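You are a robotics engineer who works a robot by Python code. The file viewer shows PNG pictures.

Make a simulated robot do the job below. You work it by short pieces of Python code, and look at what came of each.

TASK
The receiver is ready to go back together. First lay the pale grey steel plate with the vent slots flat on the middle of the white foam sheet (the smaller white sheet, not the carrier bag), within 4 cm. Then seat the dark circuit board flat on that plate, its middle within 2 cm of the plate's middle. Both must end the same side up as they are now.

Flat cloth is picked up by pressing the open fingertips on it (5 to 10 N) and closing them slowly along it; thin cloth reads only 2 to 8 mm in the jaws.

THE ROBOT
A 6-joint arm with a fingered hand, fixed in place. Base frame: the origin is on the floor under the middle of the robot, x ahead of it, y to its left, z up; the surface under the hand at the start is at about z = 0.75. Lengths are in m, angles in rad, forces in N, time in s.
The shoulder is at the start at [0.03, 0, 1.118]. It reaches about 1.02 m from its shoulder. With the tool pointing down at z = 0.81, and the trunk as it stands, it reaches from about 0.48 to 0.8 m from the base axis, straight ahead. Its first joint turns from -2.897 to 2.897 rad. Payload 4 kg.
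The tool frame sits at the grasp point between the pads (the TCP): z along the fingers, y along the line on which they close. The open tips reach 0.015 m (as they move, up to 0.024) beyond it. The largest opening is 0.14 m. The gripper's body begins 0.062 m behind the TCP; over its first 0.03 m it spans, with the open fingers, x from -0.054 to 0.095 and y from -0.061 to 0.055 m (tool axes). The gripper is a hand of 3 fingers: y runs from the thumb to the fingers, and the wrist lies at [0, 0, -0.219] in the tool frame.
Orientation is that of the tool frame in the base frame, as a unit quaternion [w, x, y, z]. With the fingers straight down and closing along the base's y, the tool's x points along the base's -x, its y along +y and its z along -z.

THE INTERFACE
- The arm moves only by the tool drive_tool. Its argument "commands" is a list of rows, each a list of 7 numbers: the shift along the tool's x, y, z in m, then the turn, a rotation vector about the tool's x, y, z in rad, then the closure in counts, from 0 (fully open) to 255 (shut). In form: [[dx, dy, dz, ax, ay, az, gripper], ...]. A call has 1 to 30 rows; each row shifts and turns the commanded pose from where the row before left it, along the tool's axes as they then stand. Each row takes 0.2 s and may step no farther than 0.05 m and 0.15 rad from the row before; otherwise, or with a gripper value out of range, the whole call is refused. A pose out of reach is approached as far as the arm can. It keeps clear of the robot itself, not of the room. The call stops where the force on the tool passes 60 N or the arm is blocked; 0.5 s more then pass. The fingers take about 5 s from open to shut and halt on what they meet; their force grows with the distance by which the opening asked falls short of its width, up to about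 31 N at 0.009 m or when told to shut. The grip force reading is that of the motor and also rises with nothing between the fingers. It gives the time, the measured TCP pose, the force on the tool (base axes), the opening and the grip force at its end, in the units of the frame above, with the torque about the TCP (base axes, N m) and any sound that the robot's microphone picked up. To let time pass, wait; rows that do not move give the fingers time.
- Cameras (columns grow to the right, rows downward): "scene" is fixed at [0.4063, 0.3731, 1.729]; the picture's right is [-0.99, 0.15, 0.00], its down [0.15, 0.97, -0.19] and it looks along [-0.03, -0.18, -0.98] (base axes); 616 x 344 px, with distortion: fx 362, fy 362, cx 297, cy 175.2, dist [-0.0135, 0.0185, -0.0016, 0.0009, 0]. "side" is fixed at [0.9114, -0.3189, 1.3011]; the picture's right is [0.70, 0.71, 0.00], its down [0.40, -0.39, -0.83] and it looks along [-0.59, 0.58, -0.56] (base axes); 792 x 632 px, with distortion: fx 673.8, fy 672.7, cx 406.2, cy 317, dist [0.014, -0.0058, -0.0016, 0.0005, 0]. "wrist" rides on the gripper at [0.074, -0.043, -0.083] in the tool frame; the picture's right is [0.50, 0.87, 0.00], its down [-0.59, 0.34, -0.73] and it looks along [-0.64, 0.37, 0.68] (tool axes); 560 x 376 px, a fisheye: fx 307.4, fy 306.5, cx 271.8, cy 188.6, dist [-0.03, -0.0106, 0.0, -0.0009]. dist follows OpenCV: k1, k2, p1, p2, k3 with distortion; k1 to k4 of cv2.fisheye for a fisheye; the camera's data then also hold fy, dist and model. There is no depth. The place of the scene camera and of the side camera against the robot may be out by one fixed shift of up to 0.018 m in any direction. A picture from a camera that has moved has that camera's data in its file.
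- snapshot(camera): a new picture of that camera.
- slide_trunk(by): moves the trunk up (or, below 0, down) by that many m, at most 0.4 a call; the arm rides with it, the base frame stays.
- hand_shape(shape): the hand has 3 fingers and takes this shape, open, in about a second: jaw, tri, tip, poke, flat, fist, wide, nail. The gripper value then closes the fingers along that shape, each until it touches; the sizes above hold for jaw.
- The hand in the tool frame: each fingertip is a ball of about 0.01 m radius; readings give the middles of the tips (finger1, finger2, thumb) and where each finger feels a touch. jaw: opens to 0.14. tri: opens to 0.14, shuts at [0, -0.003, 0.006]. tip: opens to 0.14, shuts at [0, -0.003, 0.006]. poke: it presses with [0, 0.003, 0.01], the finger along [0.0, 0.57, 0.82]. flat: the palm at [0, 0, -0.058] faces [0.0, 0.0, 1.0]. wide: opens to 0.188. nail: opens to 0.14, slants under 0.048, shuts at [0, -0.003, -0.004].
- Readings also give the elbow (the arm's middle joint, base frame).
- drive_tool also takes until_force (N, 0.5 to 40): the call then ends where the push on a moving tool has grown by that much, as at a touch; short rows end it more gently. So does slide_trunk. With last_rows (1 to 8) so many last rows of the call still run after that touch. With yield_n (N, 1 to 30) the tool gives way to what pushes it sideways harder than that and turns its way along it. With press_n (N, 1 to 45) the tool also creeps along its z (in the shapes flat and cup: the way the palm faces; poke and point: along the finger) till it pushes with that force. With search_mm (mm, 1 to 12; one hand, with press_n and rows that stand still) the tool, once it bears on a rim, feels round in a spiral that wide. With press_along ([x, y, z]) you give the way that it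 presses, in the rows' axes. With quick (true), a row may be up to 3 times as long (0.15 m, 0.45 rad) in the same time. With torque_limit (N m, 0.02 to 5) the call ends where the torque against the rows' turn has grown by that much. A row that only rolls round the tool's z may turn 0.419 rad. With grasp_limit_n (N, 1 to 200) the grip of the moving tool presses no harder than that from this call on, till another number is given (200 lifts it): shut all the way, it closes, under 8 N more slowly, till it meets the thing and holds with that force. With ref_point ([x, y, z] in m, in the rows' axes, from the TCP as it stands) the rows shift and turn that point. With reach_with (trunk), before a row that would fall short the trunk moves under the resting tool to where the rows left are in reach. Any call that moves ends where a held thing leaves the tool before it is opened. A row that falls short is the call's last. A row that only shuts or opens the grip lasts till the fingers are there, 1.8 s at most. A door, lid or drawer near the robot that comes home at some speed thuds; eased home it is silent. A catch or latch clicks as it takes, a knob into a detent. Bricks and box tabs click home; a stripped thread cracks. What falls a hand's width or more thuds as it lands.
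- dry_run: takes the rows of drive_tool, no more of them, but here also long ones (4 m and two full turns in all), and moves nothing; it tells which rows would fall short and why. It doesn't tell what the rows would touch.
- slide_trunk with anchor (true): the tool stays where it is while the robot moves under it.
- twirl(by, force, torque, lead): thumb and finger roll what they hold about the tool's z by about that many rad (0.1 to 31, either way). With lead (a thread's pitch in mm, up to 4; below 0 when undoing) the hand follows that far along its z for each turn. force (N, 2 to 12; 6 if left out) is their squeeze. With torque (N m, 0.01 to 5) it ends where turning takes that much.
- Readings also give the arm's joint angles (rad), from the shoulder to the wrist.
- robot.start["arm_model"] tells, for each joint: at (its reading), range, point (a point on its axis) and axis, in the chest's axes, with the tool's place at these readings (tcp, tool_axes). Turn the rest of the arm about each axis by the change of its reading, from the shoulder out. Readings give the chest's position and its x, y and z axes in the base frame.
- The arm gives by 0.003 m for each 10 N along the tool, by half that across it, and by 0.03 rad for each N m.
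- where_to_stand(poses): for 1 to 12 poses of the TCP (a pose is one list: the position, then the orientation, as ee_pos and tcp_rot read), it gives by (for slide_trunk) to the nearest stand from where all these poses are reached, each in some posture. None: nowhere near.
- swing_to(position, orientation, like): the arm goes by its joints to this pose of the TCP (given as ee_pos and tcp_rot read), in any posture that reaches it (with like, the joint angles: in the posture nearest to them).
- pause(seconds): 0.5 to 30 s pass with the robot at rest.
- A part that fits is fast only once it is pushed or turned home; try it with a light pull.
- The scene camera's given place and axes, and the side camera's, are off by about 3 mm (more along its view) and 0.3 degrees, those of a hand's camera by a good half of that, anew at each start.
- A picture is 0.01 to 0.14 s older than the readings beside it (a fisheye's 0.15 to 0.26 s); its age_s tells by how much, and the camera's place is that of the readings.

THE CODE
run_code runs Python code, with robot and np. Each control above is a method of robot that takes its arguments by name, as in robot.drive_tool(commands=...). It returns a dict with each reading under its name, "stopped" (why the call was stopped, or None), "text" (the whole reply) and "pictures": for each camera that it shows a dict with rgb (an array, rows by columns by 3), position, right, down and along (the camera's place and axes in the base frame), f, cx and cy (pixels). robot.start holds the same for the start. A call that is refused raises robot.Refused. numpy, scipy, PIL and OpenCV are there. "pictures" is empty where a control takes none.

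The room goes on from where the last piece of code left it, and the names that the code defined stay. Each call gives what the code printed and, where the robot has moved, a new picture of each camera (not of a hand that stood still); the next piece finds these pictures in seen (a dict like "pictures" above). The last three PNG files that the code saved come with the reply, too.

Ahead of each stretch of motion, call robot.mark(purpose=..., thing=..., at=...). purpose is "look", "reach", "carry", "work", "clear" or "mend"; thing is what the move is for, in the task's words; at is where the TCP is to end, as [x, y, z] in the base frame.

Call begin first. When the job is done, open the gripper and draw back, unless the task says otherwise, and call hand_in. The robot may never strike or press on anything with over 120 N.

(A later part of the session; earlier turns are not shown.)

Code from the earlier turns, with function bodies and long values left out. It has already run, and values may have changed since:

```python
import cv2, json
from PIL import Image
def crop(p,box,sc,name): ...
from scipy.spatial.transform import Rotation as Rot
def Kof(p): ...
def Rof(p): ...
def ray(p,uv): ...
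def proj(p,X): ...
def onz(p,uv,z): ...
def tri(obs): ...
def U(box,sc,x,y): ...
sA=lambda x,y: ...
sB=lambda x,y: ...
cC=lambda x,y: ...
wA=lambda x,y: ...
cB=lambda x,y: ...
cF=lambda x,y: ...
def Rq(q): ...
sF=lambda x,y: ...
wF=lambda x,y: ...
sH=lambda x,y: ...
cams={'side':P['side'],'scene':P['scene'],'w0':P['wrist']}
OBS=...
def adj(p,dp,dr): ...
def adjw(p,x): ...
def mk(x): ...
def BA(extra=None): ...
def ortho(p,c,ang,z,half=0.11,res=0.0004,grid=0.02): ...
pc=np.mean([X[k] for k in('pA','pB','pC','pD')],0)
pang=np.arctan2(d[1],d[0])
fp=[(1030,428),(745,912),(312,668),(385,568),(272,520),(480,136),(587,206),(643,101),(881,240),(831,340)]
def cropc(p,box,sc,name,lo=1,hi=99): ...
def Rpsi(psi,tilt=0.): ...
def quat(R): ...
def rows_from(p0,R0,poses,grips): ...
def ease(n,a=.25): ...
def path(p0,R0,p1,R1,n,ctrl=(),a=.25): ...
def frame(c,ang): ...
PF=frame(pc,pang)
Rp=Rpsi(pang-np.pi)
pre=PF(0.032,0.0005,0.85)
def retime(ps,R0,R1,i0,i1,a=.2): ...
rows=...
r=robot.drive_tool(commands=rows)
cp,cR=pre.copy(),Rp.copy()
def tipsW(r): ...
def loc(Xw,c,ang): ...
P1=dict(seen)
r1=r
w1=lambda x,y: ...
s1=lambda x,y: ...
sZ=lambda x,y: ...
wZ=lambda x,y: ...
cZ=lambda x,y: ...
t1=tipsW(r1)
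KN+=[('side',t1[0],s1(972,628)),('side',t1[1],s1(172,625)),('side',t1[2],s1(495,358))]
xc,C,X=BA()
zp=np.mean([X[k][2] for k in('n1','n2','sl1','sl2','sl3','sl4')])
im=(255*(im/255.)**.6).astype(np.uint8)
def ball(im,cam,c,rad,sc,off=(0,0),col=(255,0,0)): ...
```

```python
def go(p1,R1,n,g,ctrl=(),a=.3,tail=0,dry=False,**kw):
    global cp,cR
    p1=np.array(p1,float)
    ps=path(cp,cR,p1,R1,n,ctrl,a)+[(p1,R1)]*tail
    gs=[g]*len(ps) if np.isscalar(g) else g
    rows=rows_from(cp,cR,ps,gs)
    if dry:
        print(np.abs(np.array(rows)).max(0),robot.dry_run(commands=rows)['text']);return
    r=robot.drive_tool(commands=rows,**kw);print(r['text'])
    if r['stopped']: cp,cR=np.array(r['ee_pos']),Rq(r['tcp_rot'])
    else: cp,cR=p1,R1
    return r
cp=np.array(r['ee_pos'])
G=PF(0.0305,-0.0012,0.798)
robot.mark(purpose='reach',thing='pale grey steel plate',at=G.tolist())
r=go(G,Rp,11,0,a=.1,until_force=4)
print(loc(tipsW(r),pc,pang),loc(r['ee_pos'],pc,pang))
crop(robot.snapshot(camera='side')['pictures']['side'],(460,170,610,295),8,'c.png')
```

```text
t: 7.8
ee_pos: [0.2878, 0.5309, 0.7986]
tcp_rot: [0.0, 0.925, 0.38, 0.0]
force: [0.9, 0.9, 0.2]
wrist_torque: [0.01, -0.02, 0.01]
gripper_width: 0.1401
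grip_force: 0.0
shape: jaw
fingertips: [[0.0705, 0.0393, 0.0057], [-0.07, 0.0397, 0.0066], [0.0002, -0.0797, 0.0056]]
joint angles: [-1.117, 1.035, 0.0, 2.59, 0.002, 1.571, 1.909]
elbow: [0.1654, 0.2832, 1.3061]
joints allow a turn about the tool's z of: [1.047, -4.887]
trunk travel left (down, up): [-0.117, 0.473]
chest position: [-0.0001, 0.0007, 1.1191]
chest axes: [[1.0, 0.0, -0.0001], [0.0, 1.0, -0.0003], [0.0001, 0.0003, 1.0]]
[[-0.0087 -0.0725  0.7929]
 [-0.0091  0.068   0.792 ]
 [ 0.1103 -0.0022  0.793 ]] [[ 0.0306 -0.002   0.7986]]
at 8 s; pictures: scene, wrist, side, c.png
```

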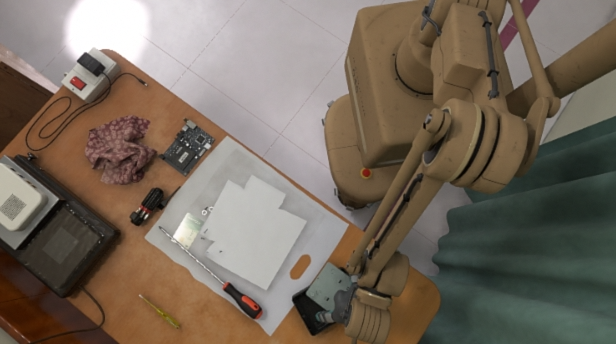

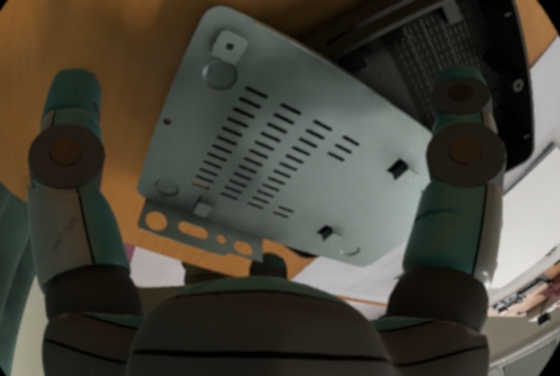

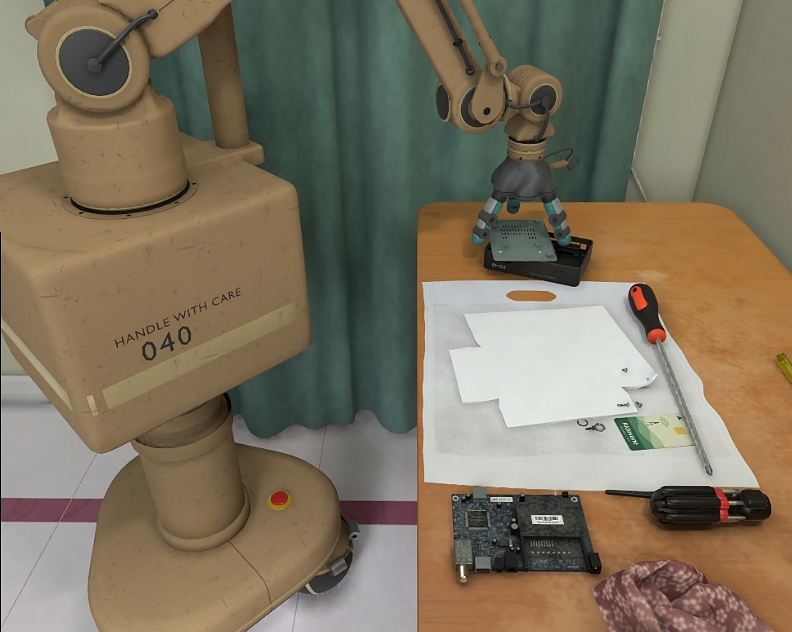

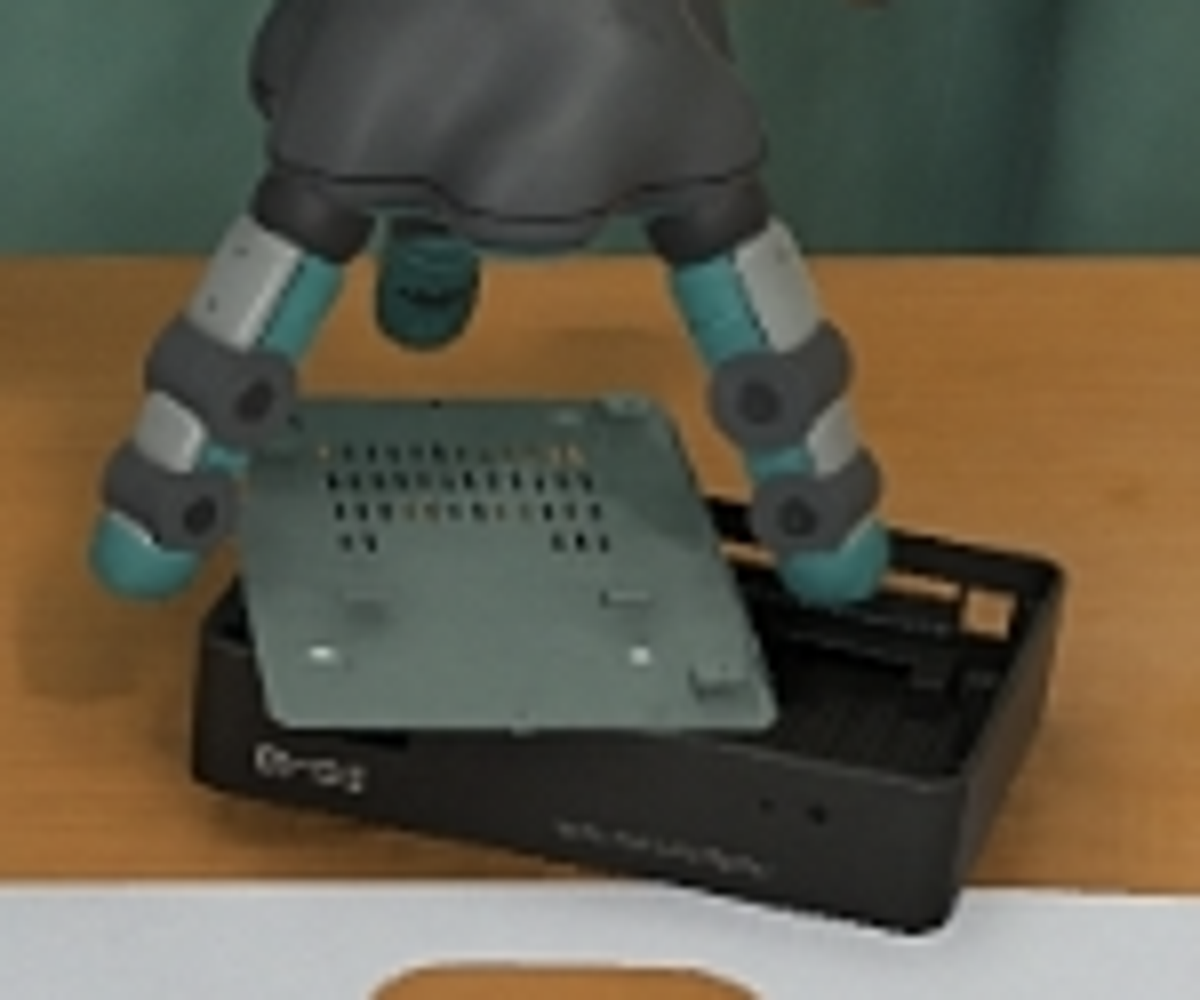

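```python
P2=dict(seen);r2=r
r=go(G,Rp,2,26,grasp_limit_n=12)
print(loc(tipsW(r),pc,pang))
W=adjw(P2['wrist'],xc)
Image.fromarray(ortho(W,pc,pang,zp,res=.0002,grid=.01)).save('b.png')
```

```text
t: 9.4
ee_pos: [0.2879, 0.5309, 0.7987]
tcp_rot: [0.0, 0.925, 0.38, 0.0]
force: [0.0, -0.3, 0.5]
mean force: [-0.27, 0.02, 0.01]
wrist_torque: [0.03, -0.02, 0.03]
gripper_width: 0.1245
grip_force: 0.1
shape: jaw
fingertips: [[0.0638, 0.0379, 0.0046], [-0.0645, 0.0373, 0.0052], [0.0002, -0.0735, 0.005]]
joint angles: [-1.117, 1.035, 0.0, 2.59, 0.002, 1.571, 1.909]
elbow: [0.1654, 0.2789, 1.304]
joints allow a turn about the tool's z of: [1.047, -4.887]
trunk travel left (down, up): [-0.117, 0.473]
chest position: [-0.0001, 0.0007, 1.1191]
chest axes: [[1.0, 0.0, -0.0001], [0.0, 1.0, -0.0003], [0.0001, 0.0003, 1.0]]
[[-0.0074 -0.0659  0.7941]
 [-0.0068  0.0624  0.7935]
 [ 0.104  -0.0023  0.7937]]
at 9 s; pictures: scene, wrist, side, b.png
```

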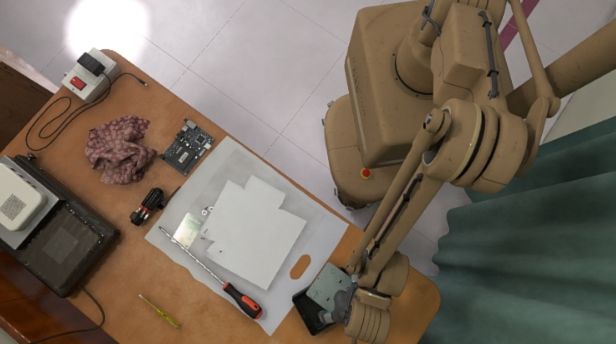

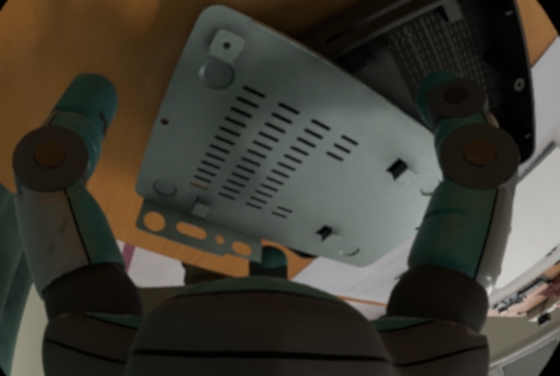

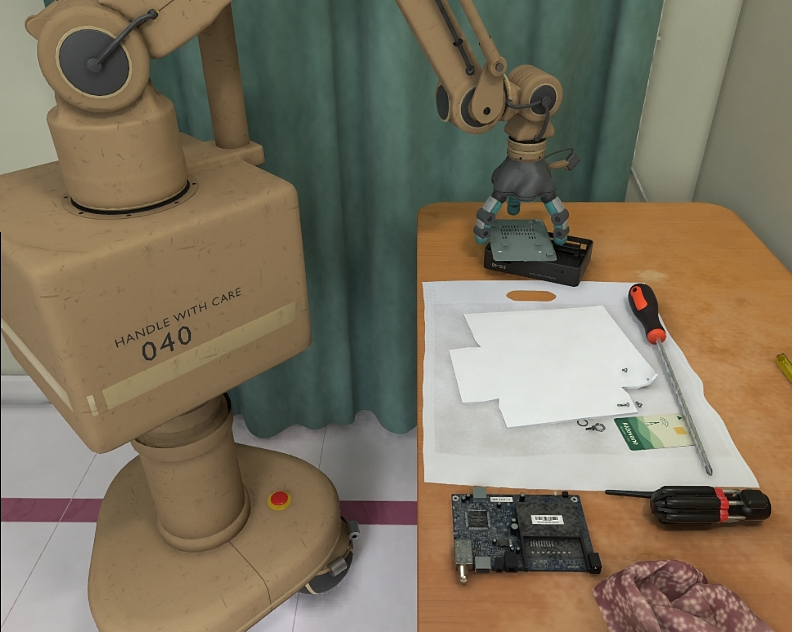

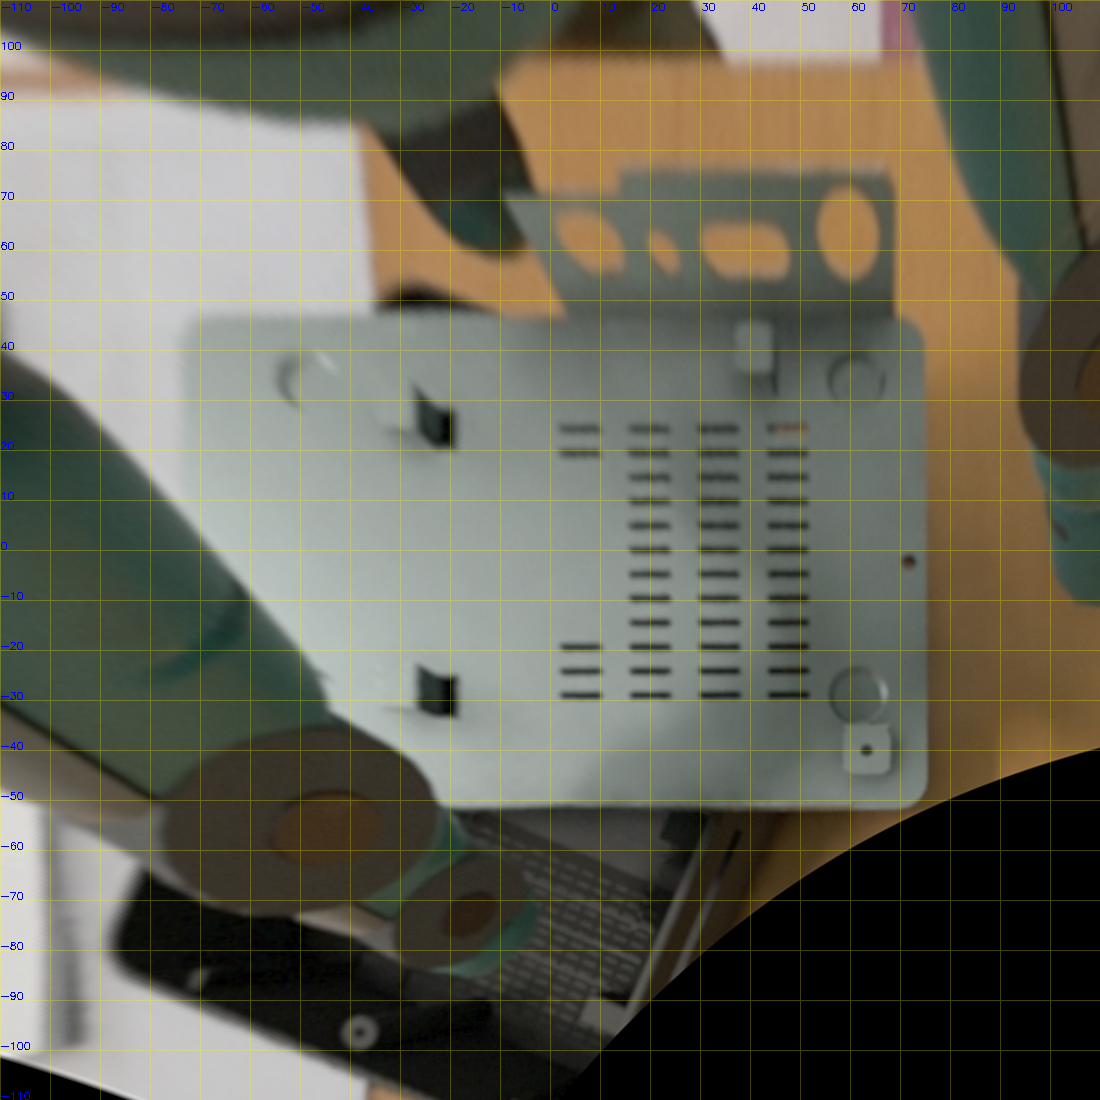

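```python
P3=dict(seen);r3=r
for Pk in (P1,P2,P3): print(Pk['wrist']['position'],Pk['wrist']['along'],Pk['wrist']['age_s'])
W=adjw(P3['wrist'],xc)
Image.fromarray(ortho(W,pc,pang,zp,res=.0002,grid=.01)).save('b.png')
cropc(P3['wrist'],(120,0,450,290),4,'a.png')
im=np.array(Image.fromarray(P3['side']['rgb']).crop((460,170,610,295)).resize((1200,1000),Image.BICUBIC))
for t in tipsW(r): ball(im,C['side'],t,.01,8,(460,170))
Image.fromarray(im).save('c.png')
```

```text
[0.3087 0.6151 0.9343] [-0.1953 -0.7085 -0.6782] 0.203
[0.3118 0.6131 0.8804] [-0.195  -0.7079 -0.6789] 0.204
[0.3119 0.6132 0.8805] [-0.1951 -0.708  -0.6788] 0.184
at 9 s; pictures: b.png, a.png, c.png
```

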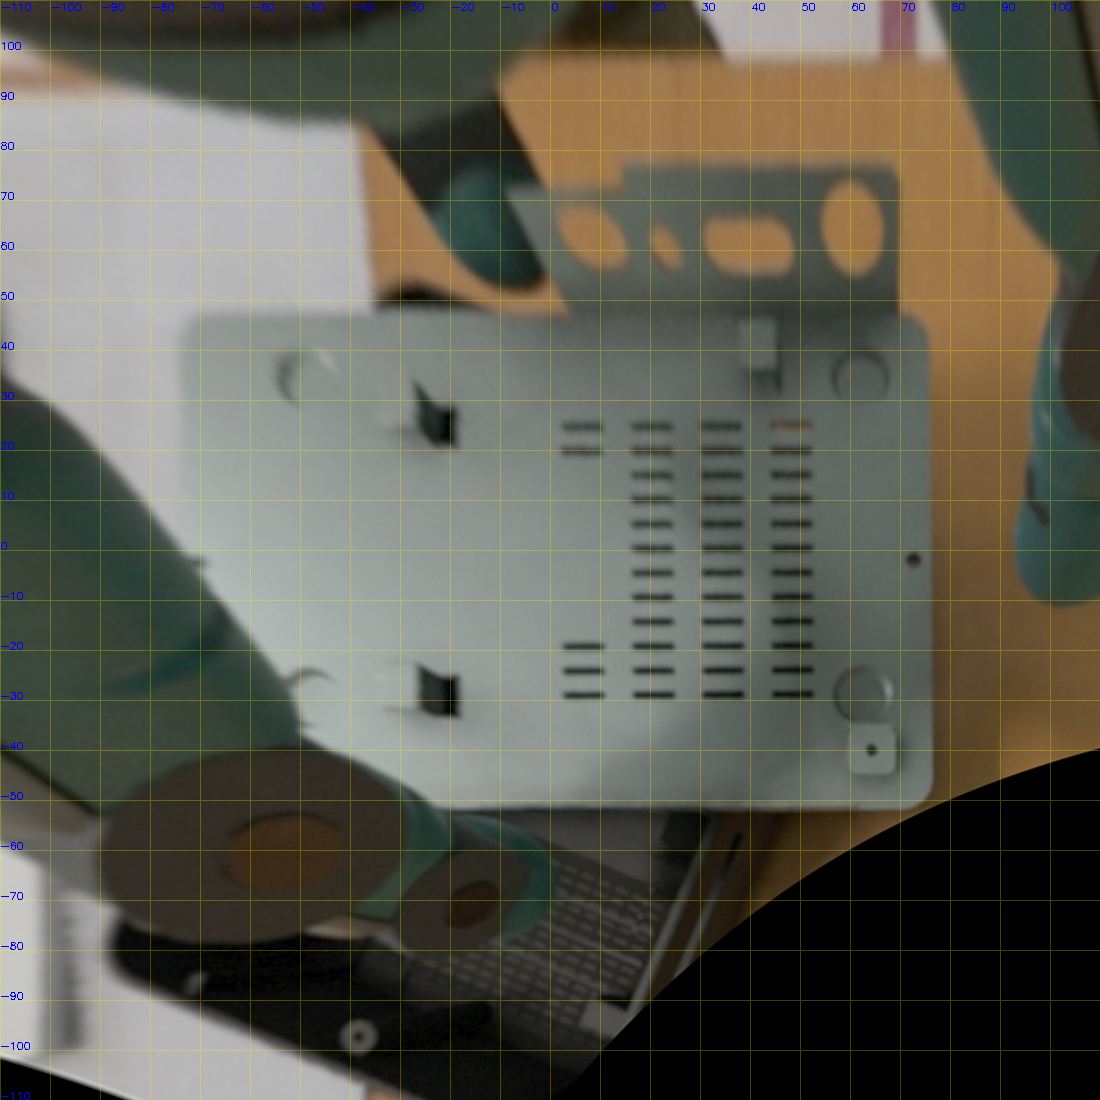

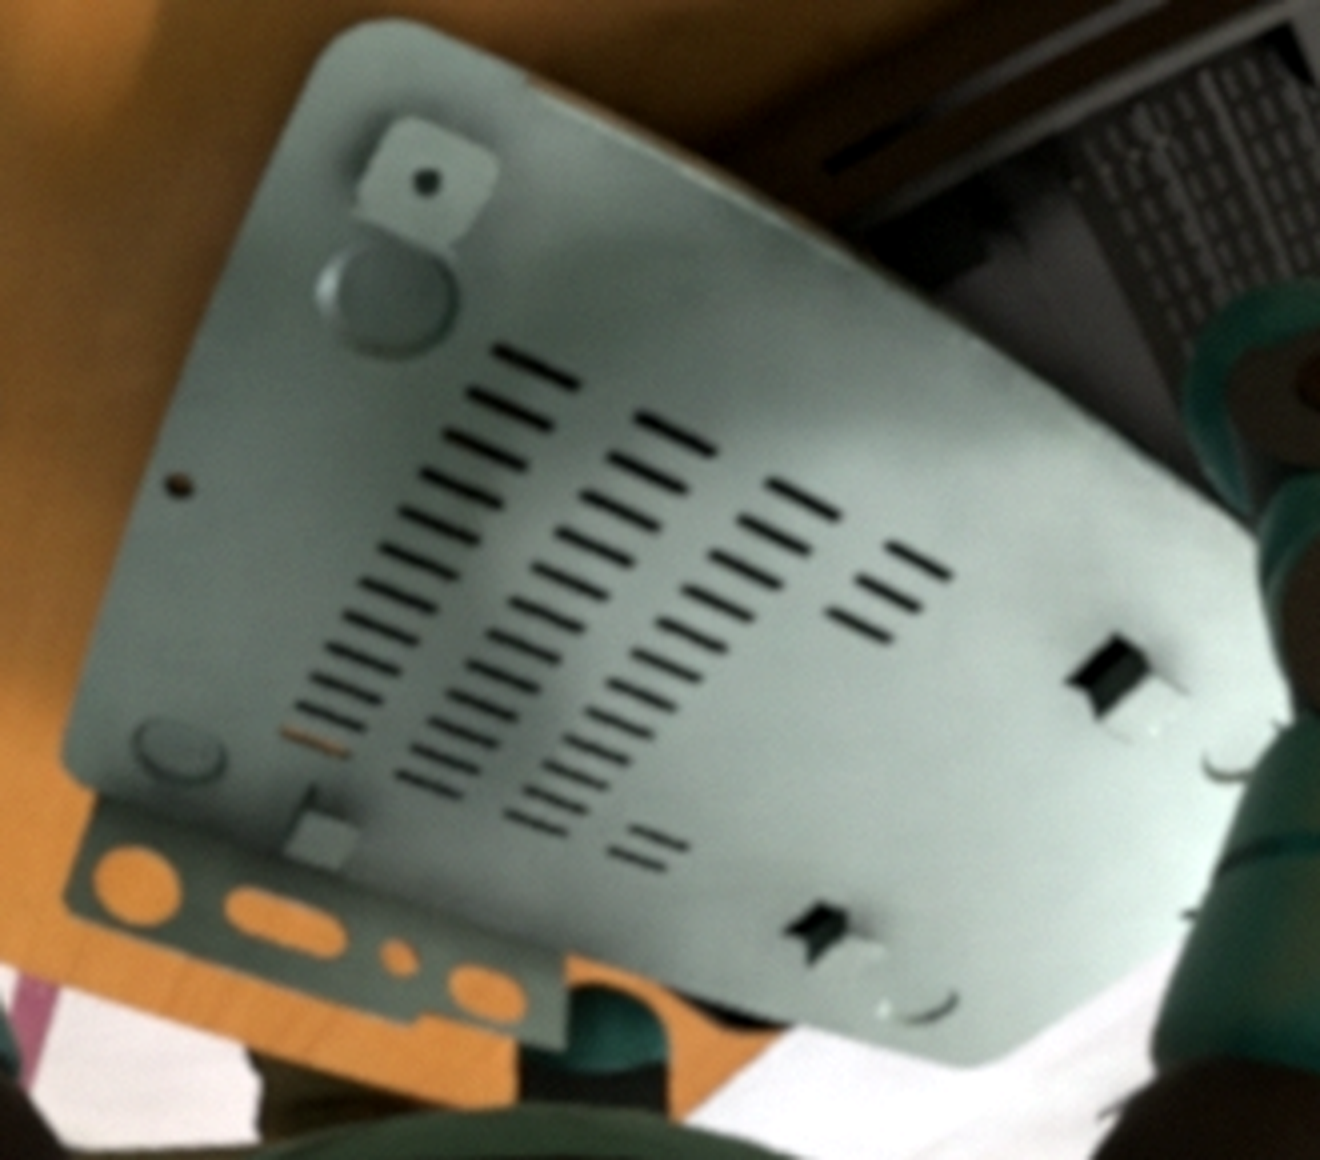

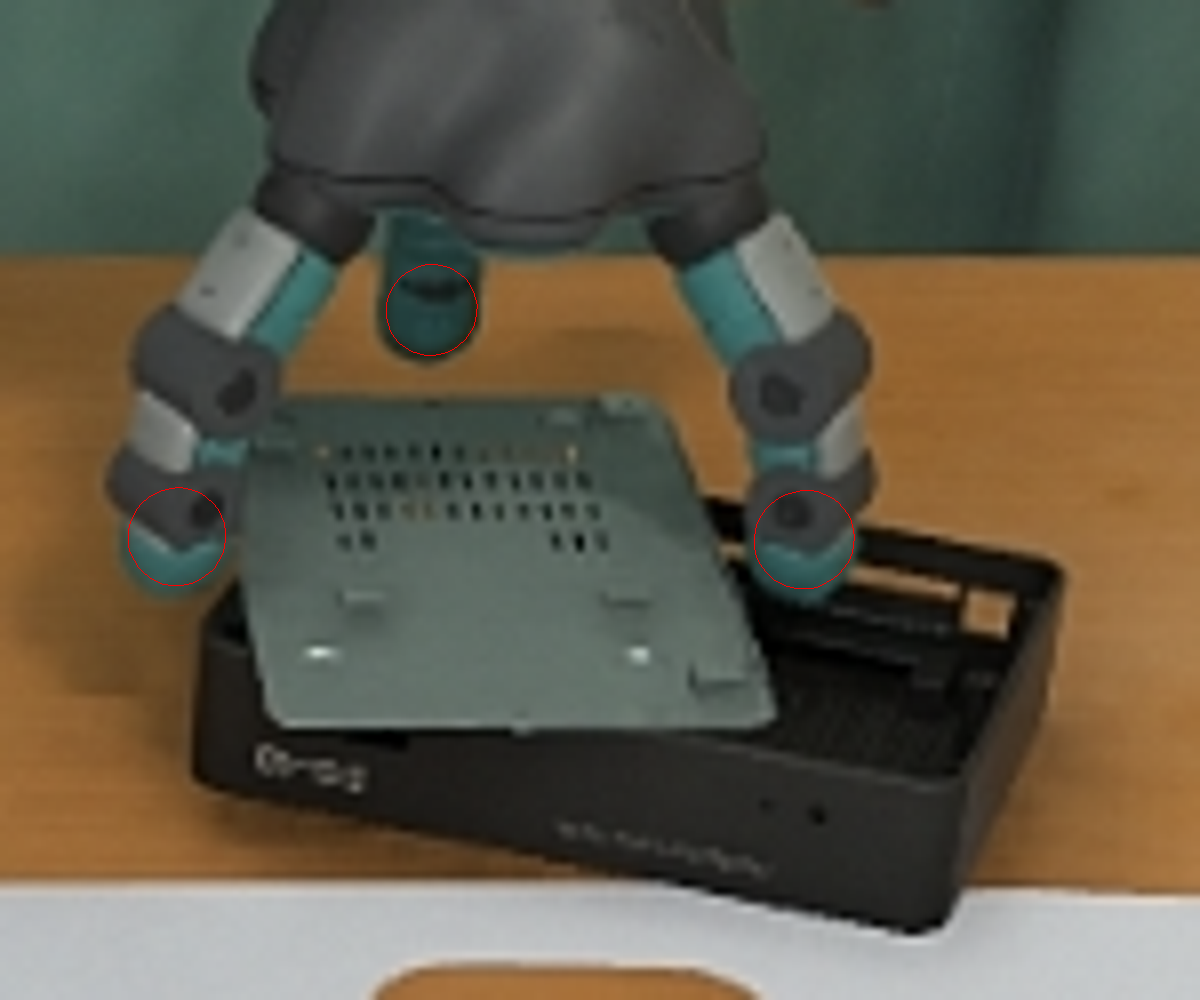

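```python
G=PF(0.0302,-0.0012,0.792)
robot.mark(purpose='reach',thing='pale grey steel plate',at=G.tolist())
r=go(G,Rp,3,26,until_force=4)
if not r['stopped']:
    r=go(G,Rp,3,255,grasp_limit_n=12)
print(loc(tipsW(r),pc,pang))
def look(c,ang,z,box,sc=8,half=.11,res=.0002):
    w=robot.snapshot(camera='wrist')['pictures']['wrist'];s=robot.snapshot(camera='side')['pictures']['side']
    Image.fromarray(ortho(adjw(w,xc),c,ang,z,half=half,res=res,grid=.01)).save('b.png');crop(s,box,sc,'c.png');return w,s
w,s=look(pc,pang,zp,(460,170,610,295))
```

```text
t: 10.4
ee_pos: [0.2873, 0.5302, 0.7922]
tcp_rot: [0.0, 0.925, 0.38, 0.0]
force: [0.2, 0.7, -0.1]
wrist_torque: [-0.03, 0.0, 0.03]
gripper_width: 0.1243
grip_force: 0.0
shape: jaw
fingertips: [[0.0638, 0.0379, 0.0046], [-0.0631, 0.0373, 0.0045], [0.0002, -0.0735, 0.005]]
joint angles: [-1.117, 1.049, 0.0, 2.601, 0.002, 1.571, 1.909]
elbow: [0.1669, 0.2852, 1.2991]
joints allow a turn about the tool's z of: [1.047, -4.887]
trunk travel left (down, up): [-0.117, 0.473]
chest position: [-0.0001, 0.0008, 1.1191]
chest axes: [[1.0, 0.0, -0.0002], [0.0, 1.0, -0.0004], [0.0002, 0.0004, 1.0]]
t: 12.7
ee_pos: [0.2873, 0.5302, 0.7921]
tcp_rot: [0.001, 0.925, 0.38, 0.0]
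force: [0.1, -0.2, 0.7]
mean force: [-0.22, 0.12, 0.17]
wrist_torque: [-0.05, 0.01, -0.02]
gripper_width: 0.0982
grip_force: 11.8
shape: jaw
fingertips: [[0.0558, 0.0317, 0.0054], [-0.0588, 0.0334, 0.0059], [0.0005, -0.0535, 0.0051]]
touch: [[0.0495, 0.033, 0.0045], [-0.0511, 0.0346, 0.0057], [0.0005, -0.045, 0.005]]
joint angles: [-1.117, 1.051, 0.0, 2.601, 0.002, 1.571, 1.909]
elbow: [0.1669, 0.2852, 1.2991]
joints allow a turn about the tool's z of: [1.047, -4.887]
trunk travel left (down, up): [-0.117, 0.473]
chest position: [-0.0001, 0.0008, 1.1191]
chest axes: [[1.0, 0.0, -0.0001], [0.0, 1.0, -0.0004], [0.0001, 0.0004, 1.0]]
[[-0.0013 -0.057   0.7867]
 [-0.003   0.0576  0.7863]
 [ 0.0839 -0.0017  0.7869]]
at 13 s; pictures: scene, wrist, side, b.png, c.png
```

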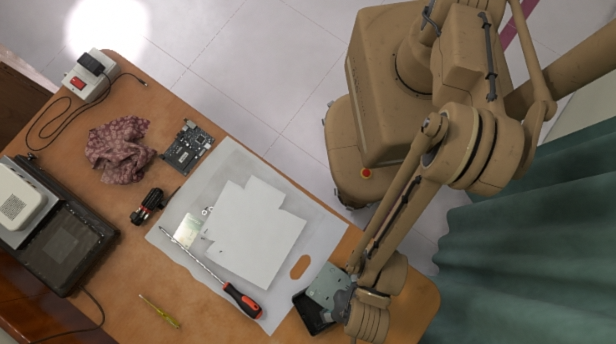

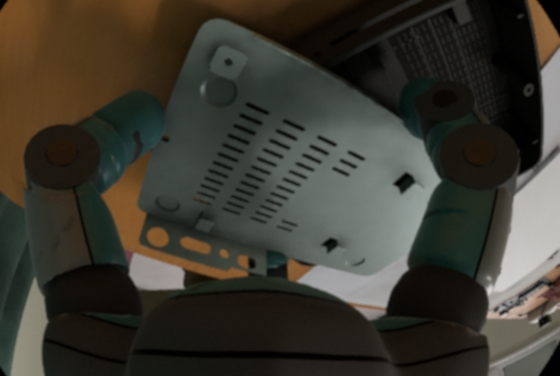

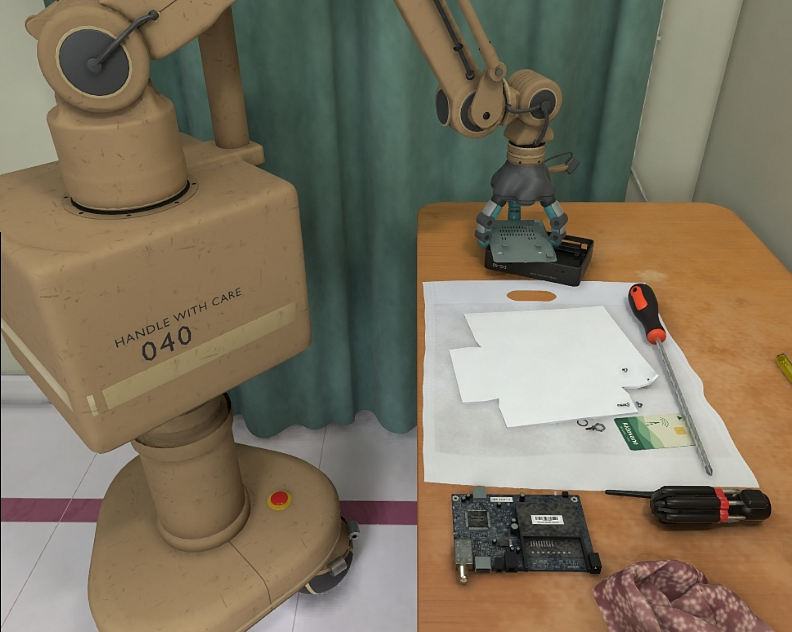

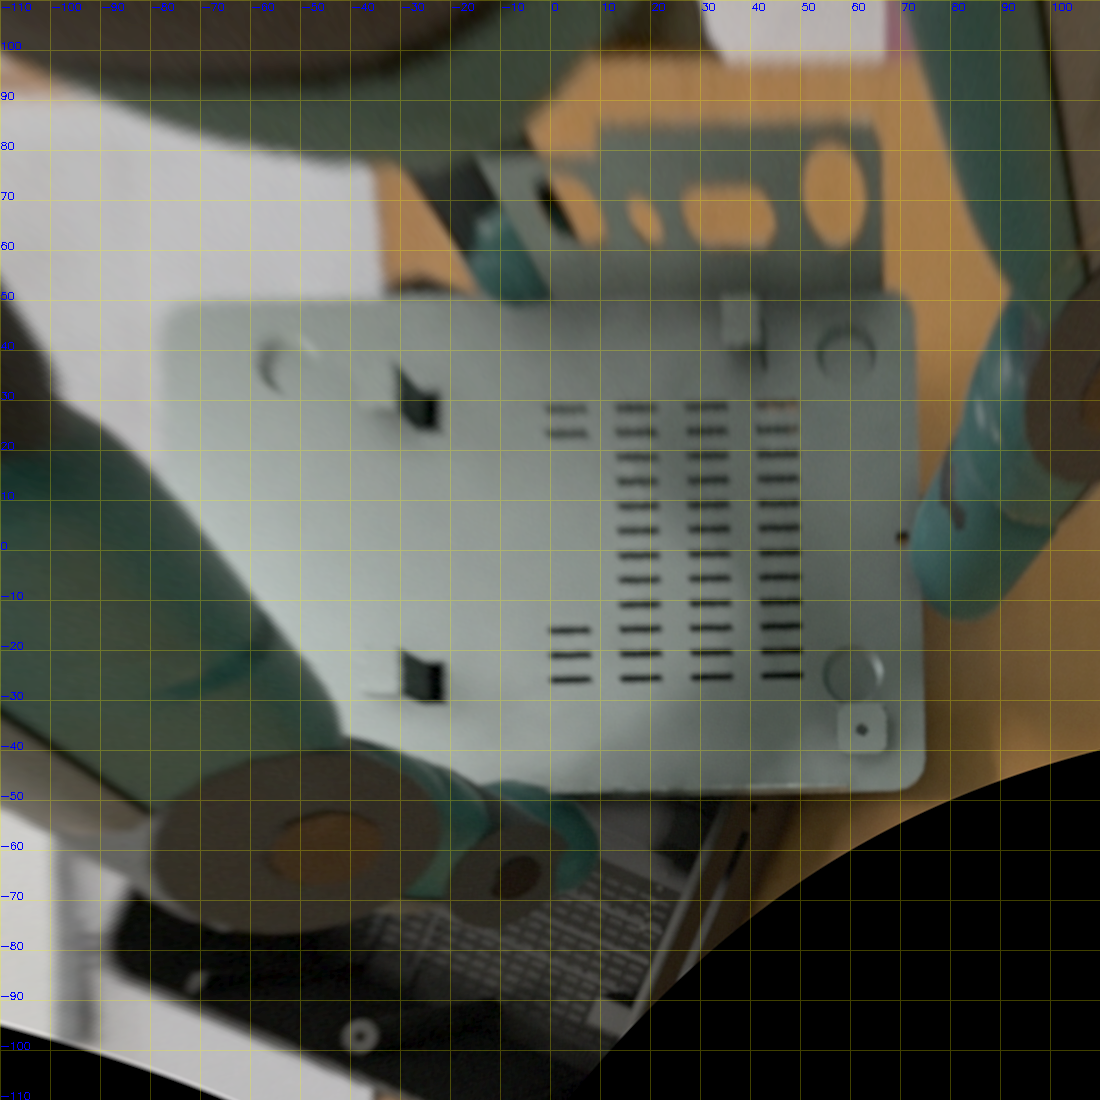

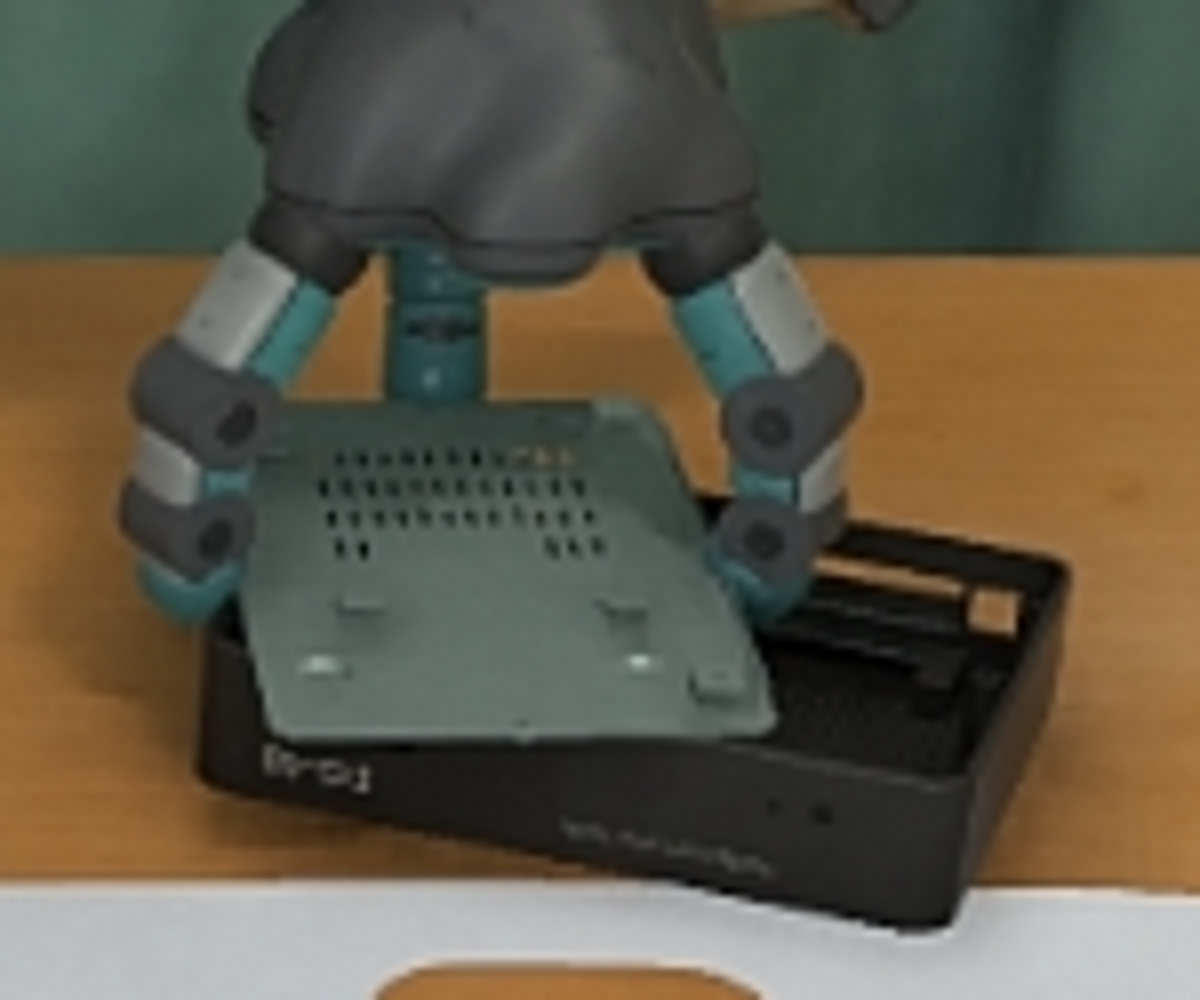

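```python
w_g=w
L=G+[0,0,0.035]
robot.mark(purpose='carry',thing='pale grey steel plate',at=L.tolist())
r=go(L,Rp,6,255,a=.4)
w,s=look(pc,pang,zp+.035,(460,160,610,295))
```

```text
t: 14.4
ee_pos: [0.2882, 0.5287, 0.8282]
tcp_rot: [0.0, 0.925, 0.38, 0.0]
force: [-0.5, -0.2, -0.5]
wrist_torque: [0.02, 0.03, -0.02]
gripper_width: 0.0967
grip_force: 12.2
shape: jaw
fingertips: [[0.0558, 0.0317, 0.0054], [-0.0588, 0.0334, 0.0059], [0.0007, -0.0527, 0.0054]]
touch: [[0.0477, 0.0323, 0.0068], [-0.0517, 0.0308, 0.0072], [-0.0003, -0.0428, 0.0057]]
joint angles: [-1.115, 0.965, 0.0, 2.545, 0.002, 1.571, 1.908]
elbow: [0.1594, 0.2703, 1.3243]
joints allow a turn about the tool's z of: [1.047, -4.887]
trunk travel left (down, up): [-0.117, 0.473]
chest position: [-0.0001, 0.0008, 1.1191]
chest axes: [[1.0, 0.0, -0.0002], [0.0, 1.0, -0.0003], [0.0002, 0.0003, 1.0]]
at 14 s; pictures: scene, wrist, side, b.png, c.png
```

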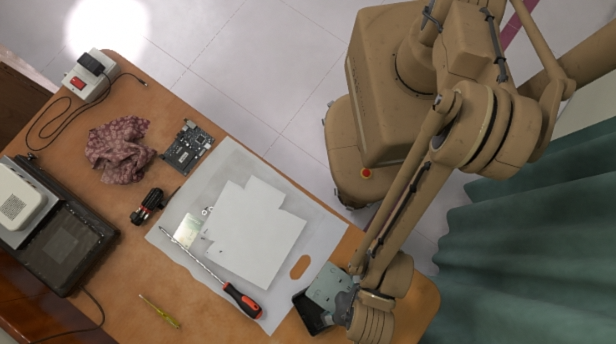

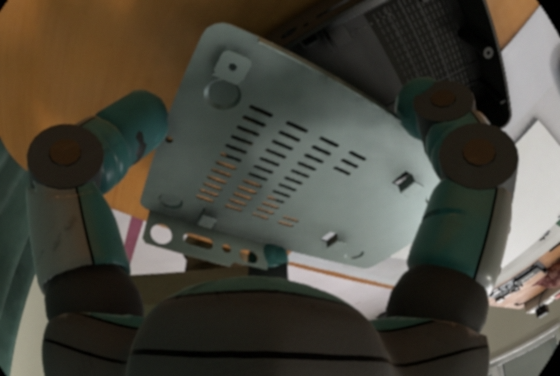

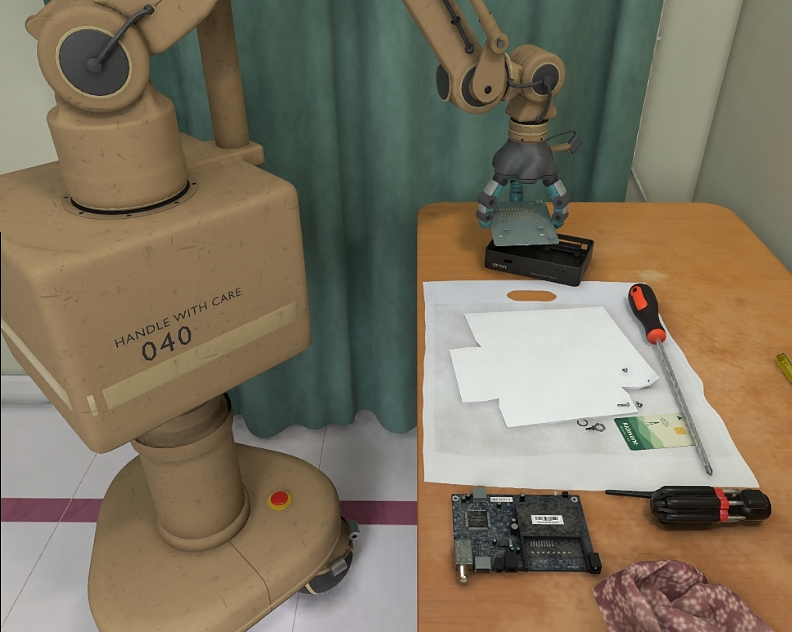

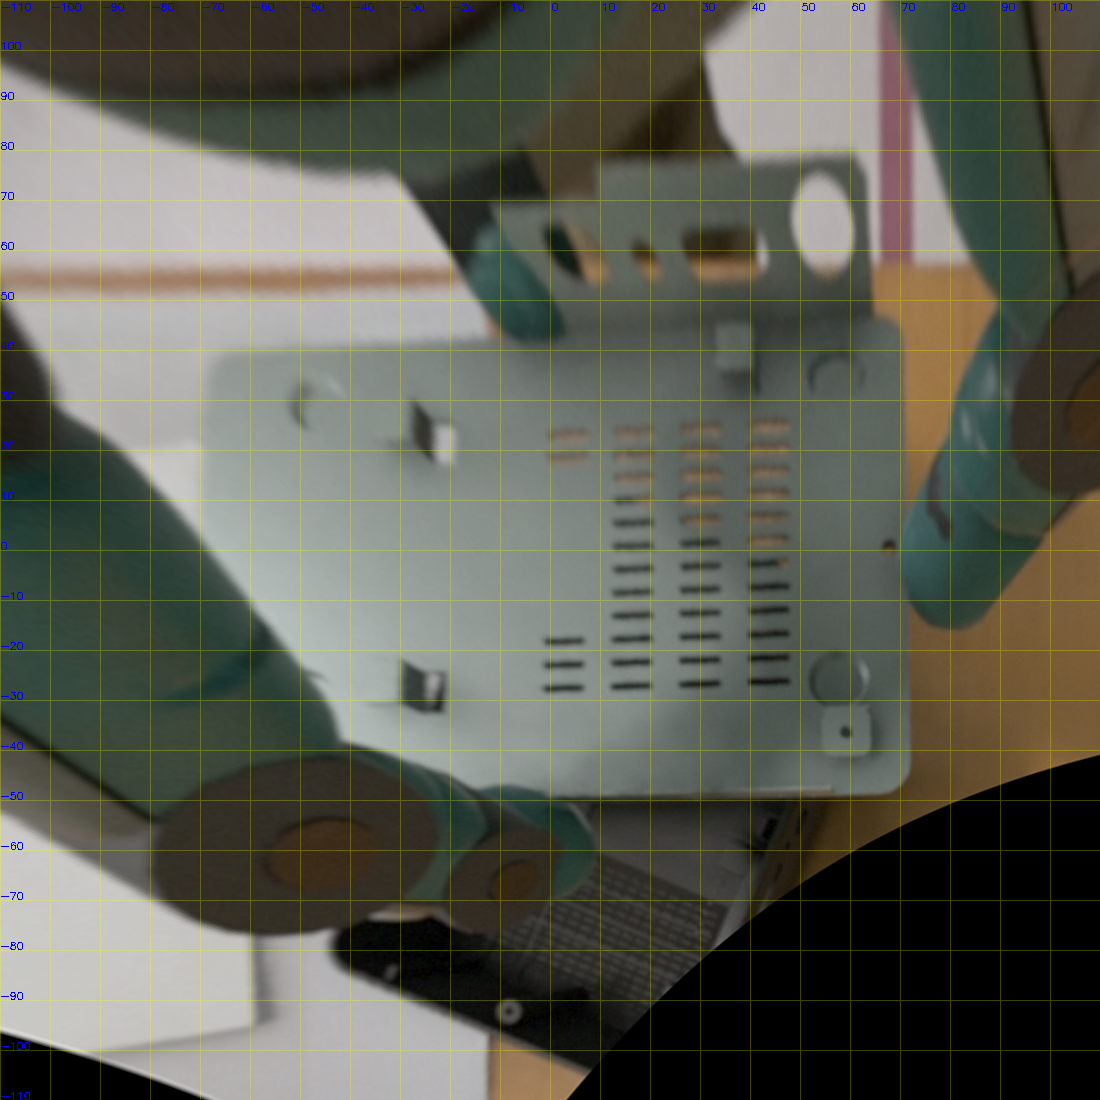

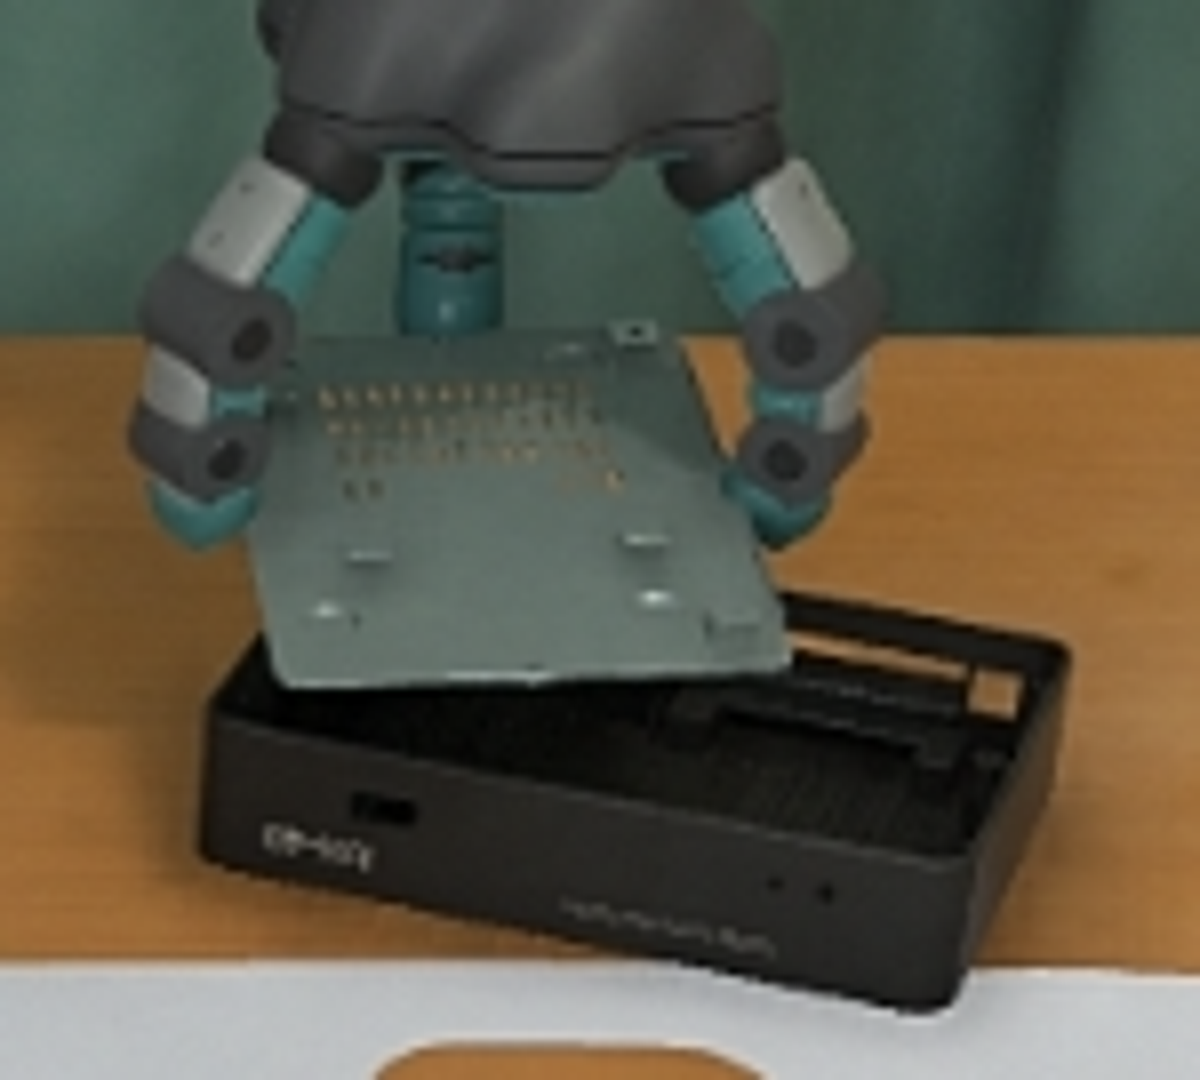

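```python
F=np.array([onz(C['scene'],cF(*u),0.755)[:2] for u in fp]);M=cv2.moments((F*1000).astype(np.float32));fc1=np.array([M['m10'],M['m01']])/M['m00']/1000
fc2=np.array(cv2.minAreaRect((F*1000).astype(np.float32))[0])/1000;fc=(fc1+fc2)/2;print(fc1,fc2)
Rf=Rpsi(np.radians(-42))
T=np.r_[fc,0.788]-Rf@np.array([-0.002,0.033,0]);print(T)
ctrl=[[0.36,0.47,0.84],[T[0]-.02,T[1]+.02,0.845],[T[0],T[1],0.83]]
for p,_ in path(cp,cR,T,Rf,16,ctrl,.35): print(loc(p,pc,pang)[0])
rows=rows_from(cp,cR,path(cp,cR,T,Rf,16,ctrl,.35),[255]*16)
txt=robot.dry_run(commands=rows)['text'];print(txt)
if txt.startswith('every row'):
    robot.mark(purpose='carry',thing='pale grey steel plate',at=[float(T[0]),float(T[1]),0.771])
    r=go(T,Rf,16,255,ctrl=ctrl,a=.35)
    w,s=look(fc,np.radians(138),0.779,(440,250,660,440),sc=5,half=.15,res=.0003)
```

```text
[0.5127 0.3119] [0.5135 0.3059]
[0.4899 0.3325 0.788 ]
[ 0.0276 -0.0015  0.8274]
[ 0.0198 -0.0022  0.8284]
[ 0.0067 -0.0031  0.8299]
[-0.0116 -0.0042  0.8318]
[-0.0352 -0.0053  0.8338]
[-0.0641 -0.0062  0.8356]
[-0.0936 -0.0067  0.8369]
[-0.1231 -0.007   0.8373]
[-0.1526 -0.007   0.8368]
[-0.1821 -0.0069  0.8348]
[-0.2107 -0.0067  0.8303]
[-0.233  -0.0064  0.8225]
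[-0.2469 -0.0063  0.8106]
[-0.2518 -0.0062  0.7985]
[-0.2526 -0.0062  0.7906]
[-0.2527 -0.0062  0.788 ]
every row is in reach
fingertips at the last pose, as now bent (base frame): [[0.552, 0.353, 0.784], [0.476, 0.266, 0.783], [0.452, 0.367, 0.783]]
t: 18.1
ee_pos: [0.4911, 0.3317, 0.7902]
tcp_rot: [0.001, 0.914, 0.406, 0.002]
force: [-0.5, 0.6, -0.9]
wrist_torque: [0.0, 0.01, 0.0]
gripper_width: 0.098
grip_force: 11.8
shape: jaw
fingertips: [[0.0556, 0.0316, 0.0061], [-0.0575, 0.0333, 0.0064], [-0.0008, -0.0522, 0.0063]]
touch: [[0.0472, 0.0323, 0.0058], [-0.0529, 0.0306, 0.0079], [-0.0002, -0.0447, 0.0047]]
joint angles: [-0.625, 1.028, 0.0, 2.66, 0.0, 1.567, 1.36]
elbow: [0.2811, 0.1843, 1.305]
joints allow a turn about the tool's z of: [1.571, -4.363]
trunk travel left (down, up): [-0.117, 0.473]
chest position: [0.0, 0.0007, 1.1191]
chest axes: [[1.0, 0.0, -0.0003], [0.0, 1.0, -0.0002], [0.0003, 0.0002, 1.0]]
at 18 s; pictures: scene, wrist, side, b.png, c.png
```

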